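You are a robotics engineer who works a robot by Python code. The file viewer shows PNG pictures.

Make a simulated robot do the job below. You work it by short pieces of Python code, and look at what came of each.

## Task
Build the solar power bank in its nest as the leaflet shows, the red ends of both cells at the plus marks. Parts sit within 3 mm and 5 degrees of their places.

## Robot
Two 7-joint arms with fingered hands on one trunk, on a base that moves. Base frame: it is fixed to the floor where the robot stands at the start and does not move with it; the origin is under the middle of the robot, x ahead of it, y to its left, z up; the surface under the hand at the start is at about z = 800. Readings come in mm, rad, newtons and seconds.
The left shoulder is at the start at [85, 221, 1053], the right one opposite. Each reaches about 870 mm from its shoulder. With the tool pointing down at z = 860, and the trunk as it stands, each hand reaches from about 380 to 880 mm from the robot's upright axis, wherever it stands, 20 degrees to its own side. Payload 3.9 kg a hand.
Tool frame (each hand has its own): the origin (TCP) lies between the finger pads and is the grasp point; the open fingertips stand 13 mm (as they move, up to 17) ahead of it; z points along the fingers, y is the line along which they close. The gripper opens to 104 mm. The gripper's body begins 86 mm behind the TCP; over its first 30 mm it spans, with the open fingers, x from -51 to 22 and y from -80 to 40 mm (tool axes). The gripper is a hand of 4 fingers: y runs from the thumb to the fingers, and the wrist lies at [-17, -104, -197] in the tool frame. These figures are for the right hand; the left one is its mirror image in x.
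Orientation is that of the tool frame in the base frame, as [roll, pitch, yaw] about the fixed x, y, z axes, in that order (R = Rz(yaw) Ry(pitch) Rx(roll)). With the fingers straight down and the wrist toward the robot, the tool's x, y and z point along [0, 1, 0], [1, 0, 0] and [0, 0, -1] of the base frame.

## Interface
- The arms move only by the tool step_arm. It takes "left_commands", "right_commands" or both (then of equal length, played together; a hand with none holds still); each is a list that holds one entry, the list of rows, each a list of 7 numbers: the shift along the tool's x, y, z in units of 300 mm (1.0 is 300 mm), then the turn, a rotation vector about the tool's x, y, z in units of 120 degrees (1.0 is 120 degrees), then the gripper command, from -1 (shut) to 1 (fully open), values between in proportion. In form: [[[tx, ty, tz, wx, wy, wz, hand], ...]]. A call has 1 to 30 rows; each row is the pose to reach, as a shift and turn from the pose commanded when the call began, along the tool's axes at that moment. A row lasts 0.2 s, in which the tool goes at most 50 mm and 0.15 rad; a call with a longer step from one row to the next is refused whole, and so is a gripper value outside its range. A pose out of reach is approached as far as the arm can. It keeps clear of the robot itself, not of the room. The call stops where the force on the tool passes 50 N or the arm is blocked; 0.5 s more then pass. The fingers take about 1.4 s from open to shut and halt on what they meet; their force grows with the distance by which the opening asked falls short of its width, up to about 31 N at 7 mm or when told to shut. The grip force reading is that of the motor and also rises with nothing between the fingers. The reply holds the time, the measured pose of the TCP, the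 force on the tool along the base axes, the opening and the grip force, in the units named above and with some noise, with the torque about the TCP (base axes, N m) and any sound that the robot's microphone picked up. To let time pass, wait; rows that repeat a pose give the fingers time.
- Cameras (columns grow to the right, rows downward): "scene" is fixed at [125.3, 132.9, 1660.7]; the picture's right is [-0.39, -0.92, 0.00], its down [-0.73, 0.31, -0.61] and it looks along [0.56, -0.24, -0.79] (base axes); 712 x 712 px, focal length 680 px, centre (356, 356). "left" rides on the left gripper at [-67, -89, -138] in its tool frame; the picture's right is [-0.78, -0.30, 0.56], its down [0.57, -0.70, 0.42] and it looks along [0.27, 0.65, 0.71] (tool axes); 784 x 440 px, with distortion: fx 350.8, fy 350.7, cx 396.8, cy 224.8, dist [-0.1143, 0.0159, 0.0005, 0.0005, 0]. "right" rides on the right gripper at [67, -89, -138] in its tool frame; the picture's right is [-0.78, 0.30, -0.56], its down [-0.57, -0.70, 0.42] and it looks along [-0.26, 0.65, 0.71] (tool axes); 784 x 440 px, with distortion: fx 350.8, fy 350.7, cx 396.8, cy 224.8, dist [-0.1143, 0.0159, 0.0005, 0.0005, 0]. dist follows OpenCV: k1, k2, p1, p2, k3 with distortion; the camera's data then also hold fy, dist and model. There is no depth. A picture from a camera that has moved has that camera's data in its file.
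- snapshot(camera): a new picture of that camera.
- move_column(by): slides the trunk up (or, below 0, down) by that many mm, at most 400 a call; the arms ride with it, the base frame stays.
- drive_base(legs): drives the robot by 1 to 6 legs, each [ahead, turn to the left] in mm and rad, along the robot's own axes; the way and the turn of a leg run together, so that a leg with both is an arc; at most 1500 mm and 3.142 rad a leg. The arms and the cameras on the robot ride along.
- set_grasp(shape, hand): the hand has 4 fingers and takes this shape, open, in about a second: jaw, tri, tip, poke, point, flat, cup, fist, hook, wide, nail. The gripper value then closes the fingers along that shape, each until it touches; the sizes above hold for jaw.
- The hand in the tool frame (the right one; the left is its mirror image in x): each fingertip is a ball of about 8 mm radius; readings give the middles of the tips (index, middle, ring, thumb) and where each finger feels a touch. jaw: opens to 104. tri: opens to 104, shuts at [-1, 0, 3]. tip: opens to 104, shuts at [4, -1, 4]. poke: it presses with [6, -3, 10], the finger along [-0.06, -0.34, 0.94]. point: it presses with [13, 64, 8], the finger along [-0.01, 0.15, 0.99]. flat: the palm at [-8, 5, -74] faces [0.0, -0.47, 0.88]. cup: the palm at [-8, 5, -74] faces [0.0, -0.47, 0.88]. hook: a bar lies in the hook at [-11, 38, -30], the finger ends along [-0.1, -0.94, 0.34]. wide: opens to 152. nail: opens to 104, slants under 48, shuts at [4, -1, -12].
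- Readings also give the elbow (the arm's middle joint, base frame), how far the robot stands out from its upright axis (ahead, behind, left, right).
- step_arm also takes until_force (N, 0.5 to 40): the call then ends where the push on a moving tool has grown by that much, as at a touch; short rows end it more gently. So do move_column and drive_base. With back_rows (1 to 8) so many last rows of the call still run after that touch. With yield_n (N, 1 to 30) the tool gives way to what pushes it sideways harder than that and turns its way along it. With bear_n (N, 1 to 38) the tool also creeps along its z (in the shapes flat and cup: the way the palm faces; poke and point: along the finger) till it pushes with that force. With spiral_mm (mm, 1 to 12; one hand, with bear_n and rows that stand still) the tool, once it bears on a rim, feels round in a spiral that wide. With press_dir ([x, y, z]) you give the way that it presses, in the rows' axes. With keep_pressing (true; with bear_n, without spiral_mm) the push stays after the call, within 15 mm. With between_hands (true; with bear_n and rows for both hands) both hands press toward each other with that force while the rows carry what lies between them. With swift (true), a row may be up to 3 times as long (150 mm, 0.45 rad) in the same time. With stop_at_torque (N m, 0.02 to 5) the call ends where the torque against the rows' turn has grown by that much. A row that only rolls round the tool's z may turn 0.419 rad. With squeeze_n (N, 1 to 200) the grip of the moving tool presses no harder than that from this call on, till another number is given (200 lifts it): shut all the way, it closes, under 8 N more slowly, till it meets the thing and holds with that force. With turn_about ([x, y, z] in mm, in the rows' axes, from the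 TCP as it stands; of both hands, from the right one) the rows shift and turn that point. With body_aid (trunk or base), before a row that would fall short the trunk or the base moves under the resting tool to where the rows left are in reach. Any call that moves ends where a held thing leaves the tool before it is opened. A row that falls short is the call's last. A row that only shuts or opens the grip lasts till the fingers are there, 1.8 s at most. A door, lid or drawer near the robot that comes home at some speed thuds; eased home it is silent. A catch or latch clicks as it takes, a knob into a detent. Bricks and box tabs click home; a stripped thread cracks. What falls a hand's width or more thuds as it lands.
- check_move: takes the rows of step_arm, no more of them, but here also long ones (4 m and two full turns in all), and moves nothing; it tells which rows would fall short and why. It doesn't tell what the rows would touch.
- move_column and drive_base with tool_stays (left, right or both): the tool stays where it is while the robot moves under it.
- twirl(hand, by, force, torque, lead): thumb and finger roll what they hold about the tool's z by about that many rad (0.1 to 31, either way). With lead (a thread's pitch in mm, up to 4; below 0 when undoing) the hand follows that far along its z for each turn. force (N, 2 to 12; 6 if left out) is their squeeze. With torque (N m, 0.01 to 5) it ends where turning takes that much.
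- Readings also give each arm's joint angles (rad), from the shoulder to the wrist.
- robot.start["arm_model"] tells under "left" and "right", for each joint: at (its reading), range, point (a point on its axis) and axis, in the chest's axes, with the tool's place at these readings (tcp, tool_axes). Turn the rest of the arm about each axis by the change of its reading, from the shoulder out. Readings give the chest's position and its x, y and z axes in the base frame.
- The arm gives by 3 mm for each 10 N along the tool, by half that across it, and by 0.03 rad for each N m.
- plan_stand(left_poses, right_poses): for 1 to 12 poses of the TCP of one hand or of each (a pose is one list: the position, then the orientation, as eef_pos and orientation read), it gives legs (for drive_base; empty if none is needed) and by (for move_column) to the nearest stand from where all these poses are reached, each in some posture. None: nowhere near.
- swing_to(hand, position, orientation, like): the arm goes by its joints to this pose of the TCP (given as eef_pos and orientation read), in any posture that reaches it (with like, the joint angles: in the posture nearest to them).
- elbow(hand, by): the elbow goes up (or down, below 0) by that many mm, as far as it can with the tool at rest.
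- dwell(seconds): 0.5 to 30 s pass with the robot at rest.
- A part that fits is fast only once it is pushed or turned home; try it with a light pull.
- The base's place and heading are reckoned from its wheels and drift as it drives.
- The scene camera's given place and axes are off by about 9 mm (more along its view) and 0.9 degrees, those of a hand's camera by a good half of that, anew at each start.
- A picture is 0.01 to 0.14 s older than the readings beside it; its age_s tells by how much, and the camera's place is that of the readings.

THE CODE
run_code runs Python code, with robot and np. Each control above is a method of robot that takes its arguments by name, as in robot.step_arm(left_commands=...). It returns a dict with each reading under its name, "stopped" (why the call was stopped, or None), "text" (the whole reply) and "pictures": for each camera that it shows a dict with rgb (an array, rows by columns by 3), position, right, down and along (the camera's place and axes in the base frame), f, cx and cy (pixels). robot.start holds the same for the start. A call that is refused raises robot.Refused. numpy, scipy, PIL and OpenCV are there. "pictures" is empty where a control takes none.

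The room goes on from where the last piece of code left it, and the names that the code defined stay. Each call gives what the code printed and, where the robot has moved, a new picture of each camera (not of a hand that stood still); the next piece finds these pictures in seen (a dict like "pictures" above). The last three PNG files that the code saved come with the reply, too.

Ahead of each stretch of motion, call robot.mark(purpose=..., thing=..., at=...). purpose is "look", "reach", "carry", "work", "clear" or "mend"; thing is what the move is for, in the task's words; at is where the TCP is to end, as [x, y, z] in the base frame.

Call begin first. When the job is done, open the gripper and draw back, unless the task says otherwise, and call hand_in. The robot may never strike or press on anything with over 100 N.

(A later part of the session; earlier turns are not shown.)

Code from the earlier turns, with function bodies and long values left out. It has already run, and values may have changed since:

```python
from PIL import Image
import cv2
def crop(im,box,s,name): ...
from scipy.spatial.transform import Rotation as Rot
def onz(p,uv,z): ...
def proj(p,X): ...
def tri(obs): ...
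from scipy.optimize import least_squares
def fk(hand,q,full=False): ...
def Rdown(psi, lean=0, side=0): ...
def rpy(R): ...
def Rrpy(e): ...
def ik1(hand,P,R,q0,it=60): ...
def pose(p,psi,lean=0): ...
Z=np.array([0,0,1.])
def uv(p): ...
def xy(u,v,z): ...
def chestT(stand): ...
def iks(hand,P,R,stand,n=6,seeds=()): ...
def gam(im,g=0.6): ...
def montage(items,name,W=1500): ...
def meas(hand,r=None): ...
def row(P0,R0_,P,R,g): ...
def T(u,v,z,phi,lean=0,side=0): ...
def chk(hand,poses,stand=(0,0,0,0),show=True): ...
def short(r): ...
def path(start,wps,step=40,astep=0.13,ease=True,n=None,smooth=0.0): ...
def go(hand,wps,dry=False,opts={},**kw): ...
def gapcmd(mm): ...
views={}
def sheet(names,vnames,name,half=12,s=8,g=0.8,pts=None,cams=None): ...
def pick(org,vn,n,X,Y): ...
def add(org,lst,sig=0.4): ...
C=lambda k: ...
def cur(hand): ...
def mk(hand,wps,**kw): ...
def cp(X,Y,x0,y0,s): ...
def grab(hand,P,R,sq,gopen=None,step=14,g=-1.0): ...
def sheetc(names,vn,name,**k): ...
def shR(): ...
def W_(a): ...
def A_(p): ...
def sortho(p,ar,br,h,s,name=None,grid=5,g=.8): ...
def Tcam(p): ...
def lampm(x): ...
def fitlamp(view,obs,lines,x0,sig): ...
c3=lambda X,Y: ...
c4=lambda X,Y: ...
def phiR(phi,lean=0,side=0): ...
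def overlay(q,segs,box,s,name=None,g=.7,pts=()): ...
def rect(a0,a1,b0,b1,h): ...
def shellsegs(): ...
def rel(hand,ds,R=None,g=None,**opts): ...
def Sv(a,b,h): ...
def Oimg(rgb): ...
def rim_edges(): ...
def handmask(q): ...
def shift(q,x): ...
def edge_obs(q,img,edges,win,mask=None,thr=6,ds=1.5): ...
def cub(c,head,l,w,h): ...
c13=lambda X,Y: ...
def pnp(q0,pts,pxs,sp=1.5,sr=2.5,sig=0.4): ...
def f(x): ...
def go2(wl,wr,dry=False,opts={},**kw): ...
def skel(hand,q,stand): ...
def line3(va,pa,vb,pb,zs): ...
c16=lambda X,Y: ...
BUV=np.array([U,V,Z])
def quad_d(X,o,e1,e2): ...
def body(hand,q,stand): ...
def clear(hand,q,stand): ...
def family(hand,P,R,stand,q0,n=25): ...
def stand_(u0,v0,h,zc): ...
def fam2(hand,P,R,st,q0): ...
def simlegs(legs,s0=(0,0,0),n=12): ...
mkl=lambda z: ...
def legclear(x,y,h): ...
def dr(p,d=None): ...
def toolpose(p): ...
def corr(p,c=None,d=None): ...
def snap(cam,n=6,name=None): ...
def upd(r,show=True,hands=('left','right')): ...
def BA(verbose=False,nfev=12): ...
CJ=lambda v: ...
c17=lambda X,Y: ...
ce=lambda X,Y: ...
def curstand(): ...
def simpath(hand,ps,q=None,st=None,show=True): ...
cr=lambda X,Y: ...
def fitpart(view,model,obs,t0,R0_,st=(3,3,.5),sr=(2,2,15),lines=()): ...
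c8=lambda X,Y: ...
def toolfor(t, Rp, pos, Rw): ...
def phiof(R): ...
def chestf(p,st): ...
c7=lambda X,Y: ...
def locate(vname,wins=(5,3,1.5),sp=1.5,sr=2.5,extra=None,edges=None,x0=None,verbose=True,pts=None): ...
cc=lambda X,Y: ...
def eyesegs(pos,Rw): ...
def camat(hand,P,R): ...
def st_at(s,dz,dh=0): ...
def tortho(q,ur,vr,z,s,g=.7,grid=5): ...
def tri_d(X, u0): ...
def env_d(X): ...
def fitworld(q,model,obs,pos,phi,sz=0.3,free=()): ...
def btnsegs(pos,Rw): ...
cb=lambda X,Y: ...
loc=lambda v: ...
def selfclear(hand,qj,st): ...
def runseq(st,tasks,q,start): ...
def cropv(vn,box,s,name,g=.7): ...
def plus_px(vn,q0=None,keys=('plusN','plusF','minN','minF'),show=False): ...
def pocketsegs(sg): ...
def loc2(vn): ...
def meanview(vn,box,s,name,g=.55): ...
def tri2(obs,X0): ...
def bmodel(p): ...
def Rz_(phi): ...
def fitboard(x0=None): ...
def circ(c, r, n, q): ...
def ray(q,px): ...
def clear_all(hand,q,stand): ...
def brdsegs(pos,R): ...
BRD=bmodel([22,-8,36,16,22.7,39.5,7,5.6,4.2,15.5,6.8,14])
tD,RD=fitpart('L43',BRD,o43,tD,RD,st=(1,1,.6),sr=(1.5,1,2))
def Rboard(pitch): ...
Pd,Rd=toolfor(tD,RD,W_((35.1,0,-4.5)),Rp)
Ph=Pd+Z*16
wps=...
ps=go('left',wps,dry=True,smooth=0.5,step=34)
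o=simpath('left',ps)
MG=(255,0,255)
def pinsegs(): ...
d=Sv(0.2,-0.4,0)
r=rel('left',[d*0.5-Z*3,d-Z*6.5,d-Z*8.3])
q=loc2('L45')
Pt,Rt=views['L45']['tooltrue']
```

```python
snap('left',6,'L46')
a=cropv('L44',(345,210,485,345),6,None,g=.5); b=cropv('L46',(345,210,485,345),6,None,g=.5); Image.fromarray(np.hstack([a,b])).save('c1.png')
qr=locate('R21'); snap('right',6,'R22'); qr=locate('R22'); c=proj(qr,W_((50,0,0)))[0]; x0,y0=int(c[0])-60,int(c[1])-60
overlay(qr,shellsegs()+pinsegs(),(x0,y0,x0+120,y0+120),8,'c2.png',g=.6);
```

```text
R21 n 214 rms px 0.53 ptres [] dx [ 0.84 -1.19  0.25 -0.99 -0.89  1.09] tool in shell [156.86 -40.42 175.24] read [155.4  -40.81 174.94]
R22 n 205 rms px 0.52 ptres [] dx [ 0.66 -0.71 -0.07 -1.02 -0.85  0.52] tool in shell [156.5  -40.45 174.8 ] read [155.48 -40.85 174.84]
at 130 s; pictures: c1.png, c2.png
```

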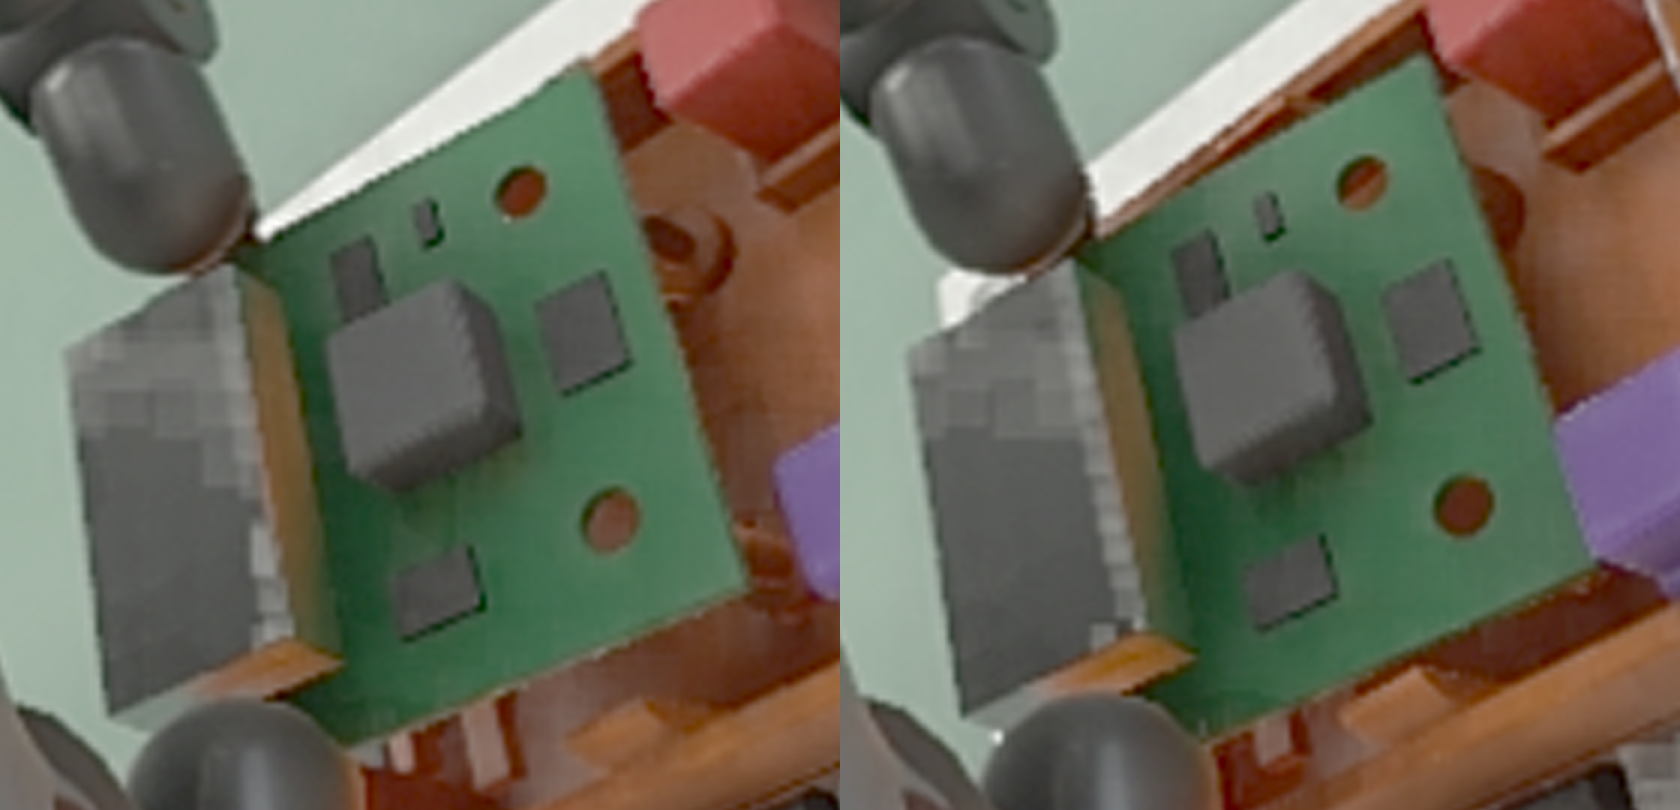

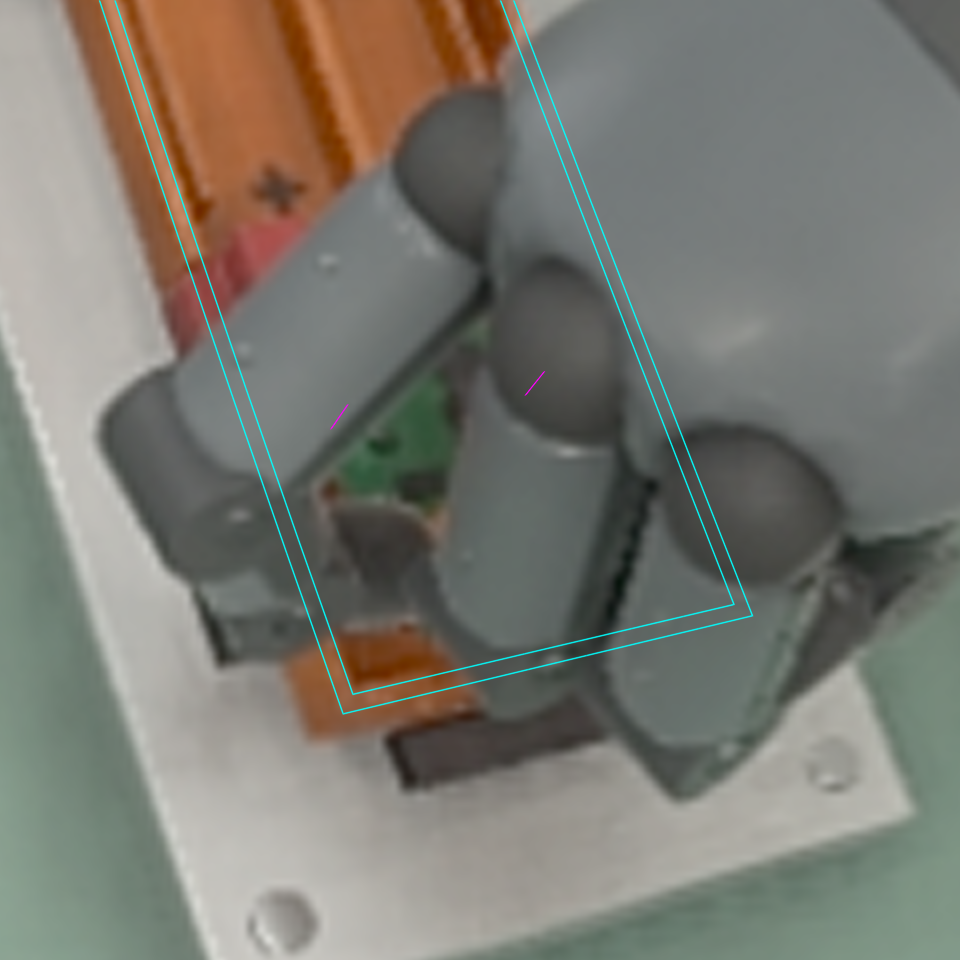

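```python
BRD['hNL0']=(-16,22.7,0)
o46={k:np.array(cp(*p,345,210,6)) for k,p in dict(bNR=(586,52),oL=(623,505),oR=(522,183),hFR=(67,350),hFL=(122,715),hNL0=(356,657)).items()}
o44={k:np.array(cp(*p,345,210,6)) for k,p in dict(bNR=(589,62),bNL=(750,587),oL=(610,519),oR=(521,192),hFR=(63,352),hFL=(107,718),hNL0=(342,663)).items()}
q=loc2('L46')
for vn,o in (('L44',o44),('L46',o46)):
    t_,R_=fitpart(vn,BRD,o,tD,RD,st=(1,1,.4),sr=(1.5,1,2.5))
    Pt,Rt=views[vn]['tooltrue']
    print({k:A_(Pt+Rt@(t_+R_@np.array(v))).round(1).tolist() for k,v in dict(oL=(-14,0,-1.6),oR=(14,0,-1.6),hF=(0,39.5,0)).items()},(shR().T@Rt@R_).round(3))
```

```text
L46 n 289 rms px 0.29 ptres [ 0.1  0.1 -0.5 -1.2 -0.9  0.3 -0.9 -1.2] dx [-0.32 -1.02  1.51 -0.34 -0.46  2.59] tool in shell [69.41  1.57  5.69] read [68.33  1.92  4.15]
L44 t [-32.39  -5.64  -5.07] drot deg [1.07 0.42 0.4 ] res [-0.5  0.  -1.1 -0.9  0.5  0.7  0.5 -0.3  0.2 -1.3 -0.8  1.   1.3  0.5  0.3 -0.1  0.2  0.7  0.4  0.2]
{'oL': [35.8, 14.6, 8.8], 'oR': [36.1, -13.4, 8.7], 'hF': [74.2, 1.0, 18.6]} [[ 0.01  0.98 -0.21]
 [-1.    0.01 -0.01]
 [-0.01  0.21  0.98]]
L46 t [-33.12  -4.88  -4.92] drot deg [0.71 0.19 1.68] res [-0.2 -0.3 -0.6  0.2  0.6 -0.7  0.5 -0.3 -1.2  1.2  0.8 -0.2 -0.4  0.6  0.6  0.5  0.2  0.7]
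{'oL': [35.5, 14.6, 1.4], 'oR': [36.5, -13.4, 1.5], 'hF': [74.3, 1.9, 11.2]} [[ 0.04  0.98 -0.21]
 [-1.    0.03 -0.01]
 [ 0.    0.21  0.98]]
at 130 s; pictures: none, as the robot has not moved
```

```python
P0,R0_=cur('left'); Pt,Rt=views['L46']['tooltrue']; piv=Pt+Rt@t_
dR=Rot.from_euler('z',-1.9,degrees=True).as_matrix()
d=dR@(Pt-piv)+piv-Pt+Sv(-0.9,-0.8,0); print(shR().T@d)
Rn=dR@R0_
r=rel('left',[d*0.7-Z*0.3,d-Z*1.2,d-Z*2.5,d-Z*4,d-Z*5.5,d-Z*7,d-Z*8.3],R=Rn,until_force=1.8)
snap('left',6,'L47')
q=loc2('L47'); Pt,Rt=views['L47']['tooltrue']
overlay(q,shellsegs()+pinsegs()+brdsegs(Pt+Rt@t_,Rt@R_),(345,210,495,350),7,'c1.png',g=.5);
print(A_(Pt+Rt@t_),(shR().T@Rt@R_).round(3))
```

```text
[-0.89 -1.92  0.  ]
t 131.6 stopped: None
left xyz [ 629.6 -257.4  824. ] uvz [470.24 491.45 824.  ] phi -172.6 zaxis [ 0.08 -0.21 -0.97] F [0.3, -0.3, 1.7] gap 37.2 gf 4.3
  > left_touch: [[-4.9, 20.7, -5.3], -, -, [-1.0, -24.5, -4.7]]
  > left joints allow a turn about the tool's z of: [0.873, -3.491]
   cam-derived uvz [466.88 492.31 825.34] shell [69.85 -1.03 -0.18] phi -172.12 [0.0789, -0.2077, -0.975] tips [[-9.3, 24.8, -12.1], [10.8, -1.9, -54.9], [29.8, -5.7, -63.2], [-0.8, -28.0, -13.1]] q [0.951, 0.744, -0.995, 1.714, 1.826, -1.29, -1.48]
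L47 n 281 rms px 0.27 ptres [ 0.2  0.1 -0.5 -1.4 -0.6  0.6 -0.9 -1.3] dx [-1.06 -0.22 -0.89  0.1  -0.41  1.2 ] tool in shell [69.76 -1.92 -1.09] read [69.85 -1.03 -0.18]
[36.02 -1.79 -3.74] [[ 0.    0.98 -0.21]
 [-1.    0.   -0.  ]
 [ 0.    0.21  0.98]]
at 132 s; pictures: scene, left, c1.png
```

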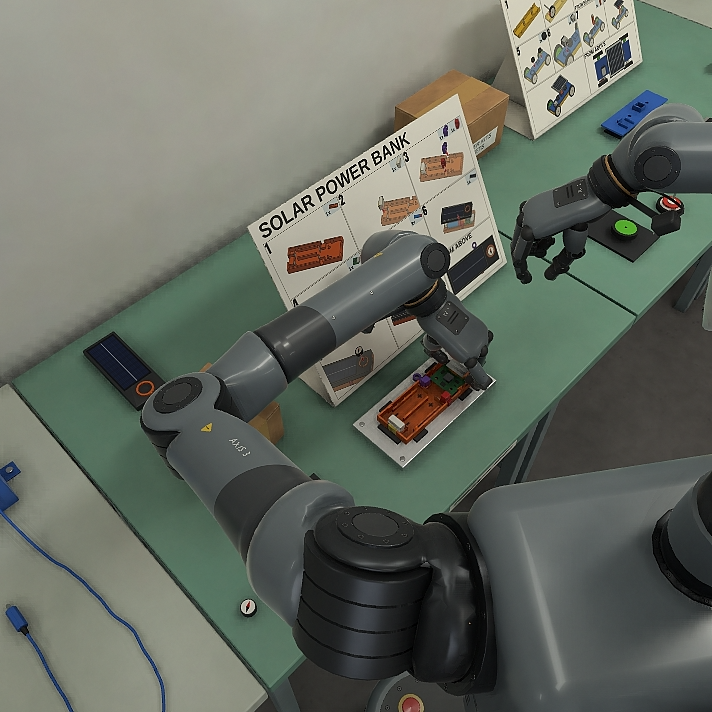

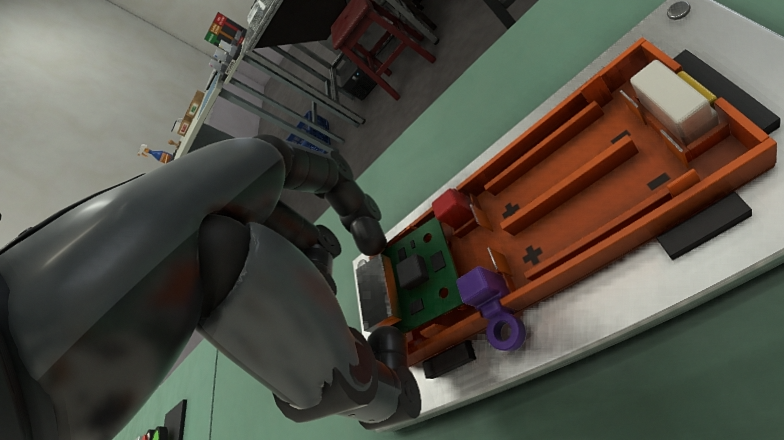

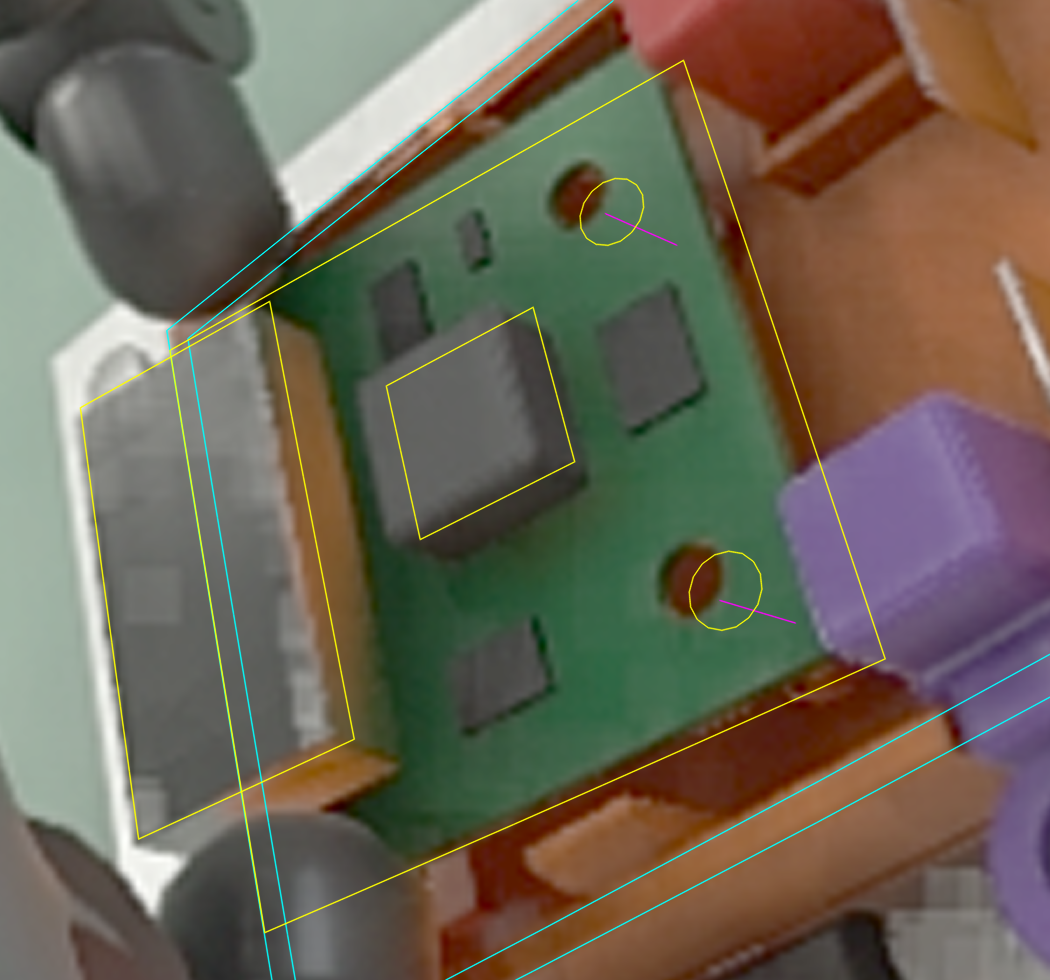

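```python
o47={k:np.array(cp(*p,345,210,7)) for k,p in dict(oL=(692,580),oR=(578,195),hFR=(78,408),hFL=(140,846),hNL0=(398,766),cFR=(358,382),cNR=(495,300)).items()}
def fit_held(vn,obs,t0,R0_):
    # board pivots about the pinch line (board y=27, z=-0.5)
    q=Tcam(views[vn]); c=np.array([0,27.5,-0.5]); p0=t0+R0_@c
    def pose(x): R=R0_@Rot.from_rotvec(x[3:]).as_matrix(); return p0+x[:3]-R@c,R
    def f(x):
        t,R=pose(x); return np.concatenate([(proj(q,t+R@np.array(BRD[k],float))[0]-px)/0.4 for k,px in obs.items()]+[x/np.r_[.7,.7,.4,np.radians([10,1,2])]])
    s=least_squares(f,np.zeros(6)); t,R=pose(s.x); print(vn,s.x[:3],np.degrees(s.x[3:]),s.fun.round(1))
    Pt,Rt=views[vn]['tooltrue']
    print({k:A_(Pt+Rt@(t+R@np.array(v))).round(1).tolist() for k,v in dict(oL=(-14,0,-1.6),oR=(14,0,-1.6),pinch=(0,27.5,-1.6),hF=(0,39.5,0)).items()},(shR().T@Rt@R).round(3))
    return t,R
t47,R47=fit_held('L47',o47,t_,R_)
overlay(q,shellsegs()+pinsegs()+brdsegs(Pt+Rt@t47,Rt@R47),(345,210,495,350),7,'c1.png',g=.5)
cropv('L47',(410,222,465,307),12,'c2.png',g=.4);
```

```text
L47 [ 0.3   0.42 -0.2 ] [-6.2  -0.81 -0.81] [-0.6  0.6  0.9 -0.4  0.   1.2 -1.7 -0.8  2.4 -0.9 -0.2  0.6 -0.6  0.   0.4  0.6 -0.5 -0.6 -0.8 -0.4]
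{'oL': [36.3, 12.2, -2.3], 'oR': [35.9, -15.8, -1.9], 'pinch': [63.4, -2.1, 0.6], 'hF': [75.2, -2.3, 3.4]} [[-0.01  0.99 -0.1 ]
 [-1.   -0.01  0.01]
 [ 0.01  0.1   0.99]]
at 132 s; pictures: c1.png, c2.png
```

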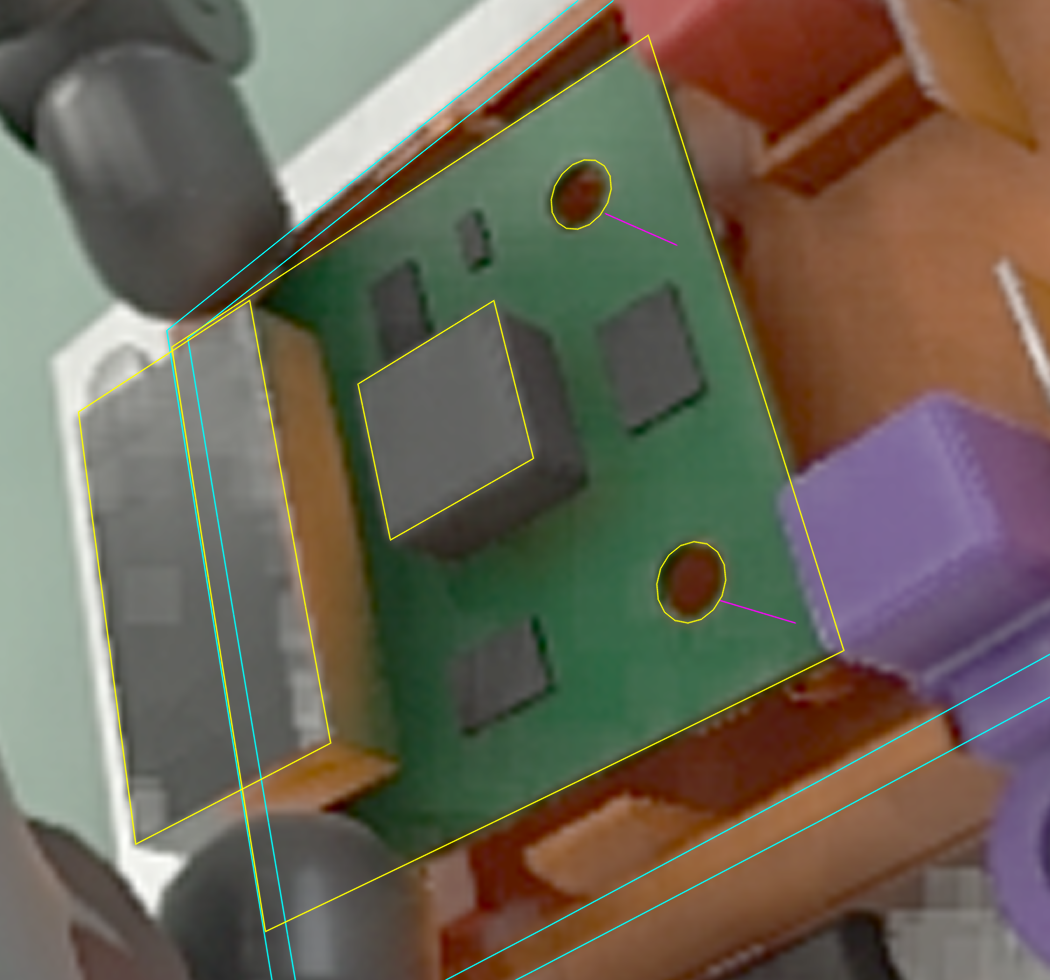

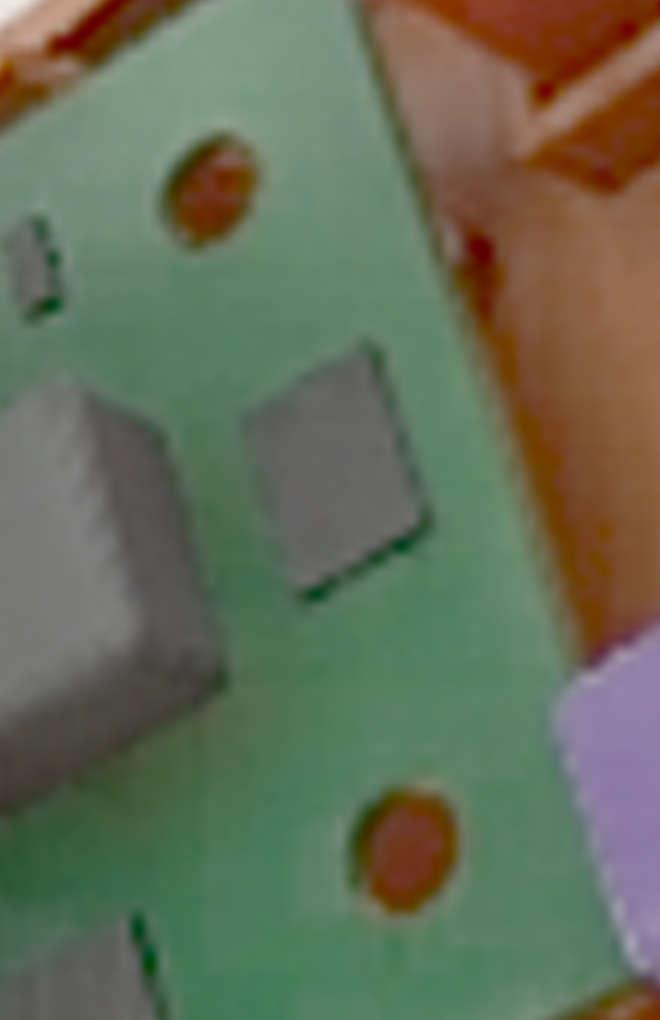

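```python
P0,R0_=cur('left'); Pt,Rt=views['L47']['tooltrue']; piv=Pt+Rt@(t47+R47@np.array([0,27.5,-0.5]))
def dip(deg,sh):
    dR=Rot.from_rotvec(-np.radians(deg)*Sv(0,1,0)).as_matrix(); return dR@(Pt-piv)+piv-Pt+sh, dR@R0_
sh=Sv(-1.3,1.7,0.5)
steps=[dip(0,sh*0.6),dip(0.5,sh),dip(2,sh),dip(3.5,sh),dip(4.5,sh)]
r=rel('left',[s[0] for s in steps],R=[s[1] for s in steps],until_force=2.5)
snap('left',6,'L48')
q=loc2('L48'); Pt,Rt=views['L48']['tooltrue']
overlay(q,shellsegs()+pinsegs()+brdsegs(Pt+Rt@t47,Rt@R47),(345,210,495,350),7,'c1.png',g=.5);
print(A_(Pt+Rt@t47),(shR().T@Rt@R47).round(3))
```

```text
t 133.1 stopped: None
left xyz [ 631.1 -254.4  823.5] uvz [468.   493.95 823.5 ] phi -172.5 zaxis [ 0.1  -0.28 -0.95] F [-0.2, -0.6, 0.9] gap 37.2 gf 4.7
  > left_touch: [[-4.8, 21.1, -5.2], -, -, [-2.1, -23.9, -5.5]]
  > left joints allow a turn about the tool's z of: [1.047, -3.316]
   cam-derived uvz [464.   494.09 825.44] shell [66.98  0.75 -0.09] phi -172.32 [0.1038, -0.2795, -0.9545] tips [[-10.5, 24.8, -11.7], [10.8, -1.9, -54.9], [29.8, -5.7, -63.2], [-0.8, -28.0, -13.1]] q [0.902, 0.782, -0.962, 1.761, 1.824, -1.239, -1.534]
L48 n 271 rms px 0.26 ptres [ 0.4  0.5 -0.6 -1.4 -3.5  2.4 -0.9 -1.3] dx [-0.77 -1.03 -0.19 -0.3  -2.14  1.59] tool in shell [67.88  0.02 -0.3 ] read [66.98  0.75 -0.09]
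[34.11  0.2  -2.42] [[-0.02  0.98 -0.18]
 [-1.   -0.01  0.01]
 [ 0.01  0.18  0.98]]
at 133 s; pictures: scene, left, c1.png
```

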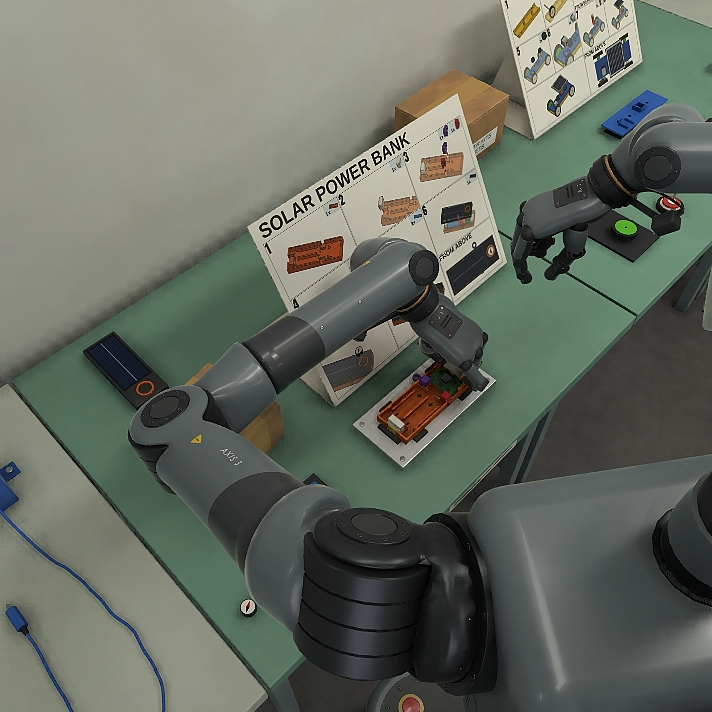

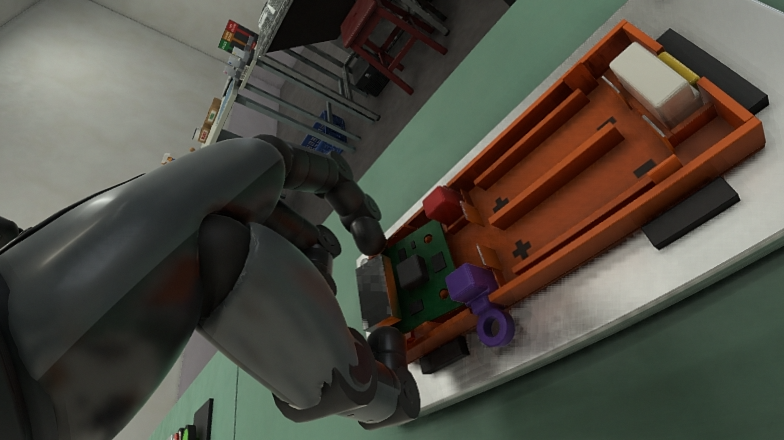

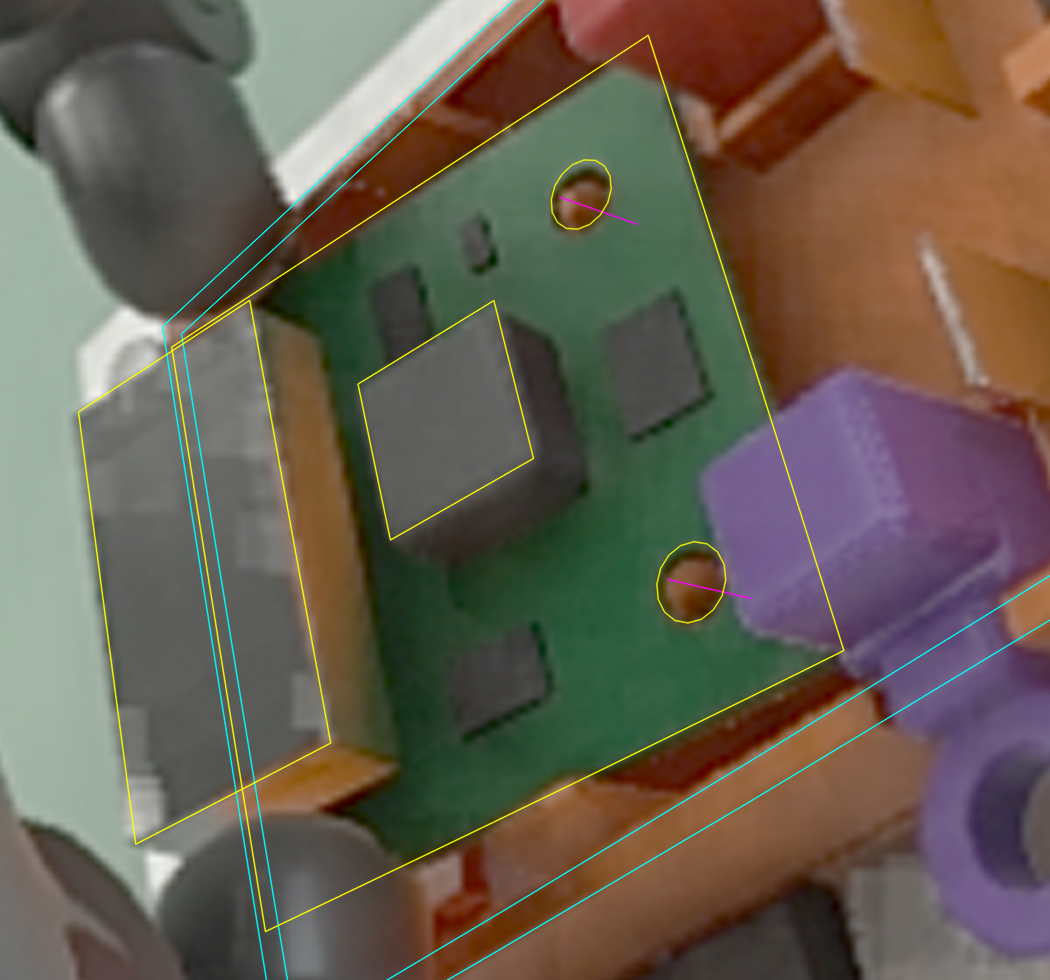

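```python
d=Sv(0.6,-0.2,0)
r=rel('left',[d*0.7-Z*1,d-Z*2.2,d-Z*2.6],until_force=2.5)
robot.mark(purpose='clear',thing='circuit board',at=list(map(float,cur('left')[0]+Z*18)))
g=gapcmd(43.5); z=np.zeros(3)
r=rel('left',[z,z,z+Z*0.5,Z*4,Z*11,Z*18],g=g)
snap('left',6,'L49')
def loc3(vn,keys=('plusN','plusF','minN','minF')):
    q=locate(vn,verbose=False); pp=plus_px(vn,q,keys=keys)
    pp=[(a,b) for a,b in pp if np.linalg.norm(proj(q,W_(a))[0]-b)<2.5]
    return locate(vn,pts=pp or None)
q=loc3('L49',('plusN','plusF','minF'))
overlay(q,shellsegs()+pinsegs()+brdsegs(W_((35.1,-0.2,-7.1)),Rboard(0)),(365,215,525,375),6,'c1.png',g=.5);
```

```text
t 134.2 stopped: stopped in row 3 (left hand): the force on the tool changed by as much as was asked; the commanded pose now lies on the row's line, as far along as the tool got
left xyz [ 630.6 -255.   825.4] uvz [468.37 493.26 825.4 ] phi -172.6 zaxis [ 0.1  -0.28 -0.95] F [0.2, -0.7, 1.6] gap 37.3 gf 5.2
  > left_touch: [[-4.8, 21.8, -5.0], -, -, [-2.2, -23.9, -5.0]]
  > left joints allow a turn about the tool's z of: [1.047, -3.316]
  > stopped in row 3 (left hand): the force on the tool changed by as much as was asked; the commanded pose now lies on the row's line, as far along as the tool got
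   cam-derived uvz [465.84 493.86 824.38] shell [68.81  0.52 -1.14] phi -172.28 [0.1045, -0.2792, -0.9545] tips [[-10.5, 24.8, -11.7], [10.8, -1.9, -54.9], [29.8, -5.7, -63.2], [-0.8, -28.0, -13.1]] q [0.902, 0.778, -0.963, 1.759, 1.822, -1.241, -1.532]
t 136.3 stopped: None
left xyz [ 629.7 -254.1  842.8] uvz [467.2  492.76 842.8 ] phi -172.6 zaxis [ 0.1  -0.28 -0.95] F [-0.6, -0.3, 0.7] gap 43.9 gf 0.1
  > left joints allow a turn about the tool's z of: [1.047, -3.316]
   cam-derived uvz [464.14 493.93 842.71] shell [67.11  0.6  17.19] phi -172.29 [0.1042, -0.28, -0.9543] tips [[-9.8, 28.0, -12.3], [11.0, -3.3, -46.4], [30.5, -6.6, -54.7], [-0.5, -30.7, -13.0]] q [0.916, 0.794, -0.941, 1.784, 1.84, -1.258, -1.508]
L49 n 310 rms px 0.28 ptres [ 0.   0.2 -0.7 -1.1 -1.1 -1. ] dx [-0.95 -0.94 -0.32 -0.85 -0.27  0.54] tool in shell [67.77 -0.58 16.98] read [67.11  0.6  17.19]
at 136 s; pictures: scene, left, c1.png
```

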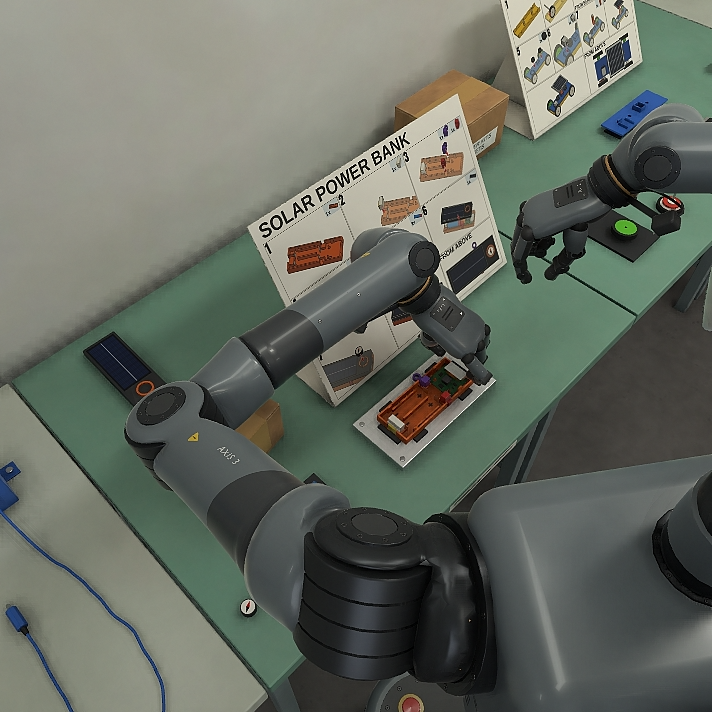

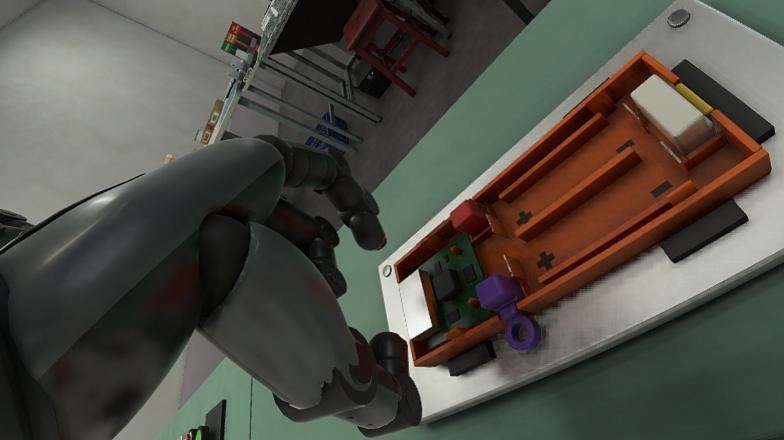

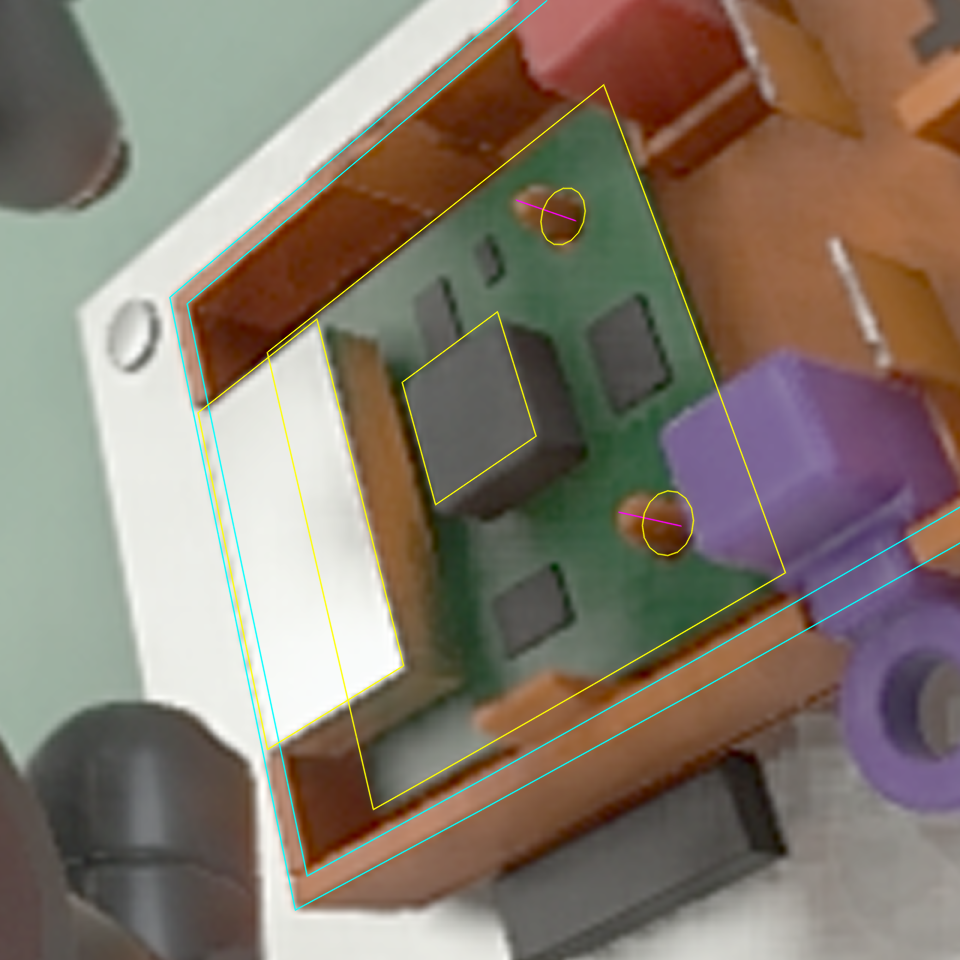

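```python
X=xy(145,477,812); cands=[]
for vn,v in views.items():
    q_=C(vn); d=X-q_['position']
    if (d@q_['along'])/np.linalg.norm(d)<0.55: continue
    c=proj(q_,X)[0]; H,W=q_['rgb'].shape[:2]
    if 10<c[0]<W-10 and 10<c[1]<H-10: cands.append(vn); print(vn,c.round(),round(np.linalg.norm(d)),(BUV@d/np.linalg.norm(d)).round(2))
ims=[]
for vn in cands:
    im=tortho(C(vn),(90,200),(420,540),815,2.5,grid=10); cv2.putText(im,vn,(30,290),0,0.6,(255,255,0),1); ims.append(im)
while len(ims)%6: ims.append(np.zeros_like(ims[0]))
Image.fromarray(np.vstack([np.hstack(ims[i:i+6]) for i in range(0,len(ims),6)])).save('c1.png')
crop(gam(views['L27']['rgb'],.6),(635,120,784,285),7,'c2.png')
a=sortho(views['L32']['loc'],(-80,25),(-32,32),0,11,None,grid=5,g=.6); b=sortho(views['L44']['loc'],(-80,25),(-32,32),0,11,None,grid=5,g=.6); Image.fromarray(np.vstack([a,b])).save('c3.png')
```

```text
L0 [666. 241.] 408 [ 0.36  0.17 -0.92]
R0 [ 32. 181.] 475 [-0.35  0.41 -0.84]
S0 [307. 522.] 924 [ 0.23  0.33 -0.92]
L1 [684. 332.] 222 [ 0.14  0.16 -0.98]
S1 [307. 522.] 924 [ 0.23  0.33 -0.92]
L2 [707. 377.] 163 [ 0.13  0.09 -0.99]
L3 [705. 352.] 141 [ 0.14  0.13 -0.98]
L4 [252. 398.] 335 [-0.8   0.15 -0.58]
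L5 [226. 396.] 321 [-0.84  0.16 -0.52]
L6 [210. 393.] 314 [-0.86  0.16 -0.49]
L7 [205. 395.] 313 [-0.86  0.16 -0.49]
L8 [210. 392.] 314 [-0.86  0.16 -0.49]
L9 [212. 392.] 315 [-0.85  0.17 -0.5 ]
L10 [203. 394.] 313 [-0.86  0.16 -0.48]
L11 [207. 394.] 315 [-0.86  0.16 -0.49]
L12 [212. 393.] 317 [-0.85  0.16 -0.49]
L13 [268. 402.] 346 [-0.78  0.14 -0.61]
R1 [ 31. 182.] 476 [-0.36  0.41 -0.84]
S2 [307. 522.] 924 [ 0.23  0.33 -0.92]
R2 [158.  24.] 620 [-0.62  0.49 -0.61]
R3 [157.  24.] 619 [-0.62  0.49 -0.61]
L16 [520. 185.] 398 [ 0.59  0.11 -0.8 ]
R4 [157.  24.] 619 [-0.62  0.49 -0.61]
S3 [307. 522.] 924 [ 0.23  0.33 -0.92]
S4 [307. 522.] 924 [ 0.23  0.33 -0.92]
L20 [734. 289.] 668 [ 0.12 -0.31 -0.94]
R15 [162. 111.] 731 [-0.63  0.16 -0.76]
R16 [63. 45.] 826 [-0.73  0.16 -0.67]
S5 [307. 522.] 924 [ 0.23  0.33 -0.92]
L27 [749. 200.] 363 [ 0.2  -0.45 -0.87]
S6 [307. 522.] 924 [ 0.23  0.33 -0.92]
R21 [210.  28.] 549 [-0.76  0.26 -0.6 ]
R22 [210.  28.] 549 [-0.76  0.26 -0.6 ]
at 136 s; pictures: c1.png, c2.png, c3.png
```

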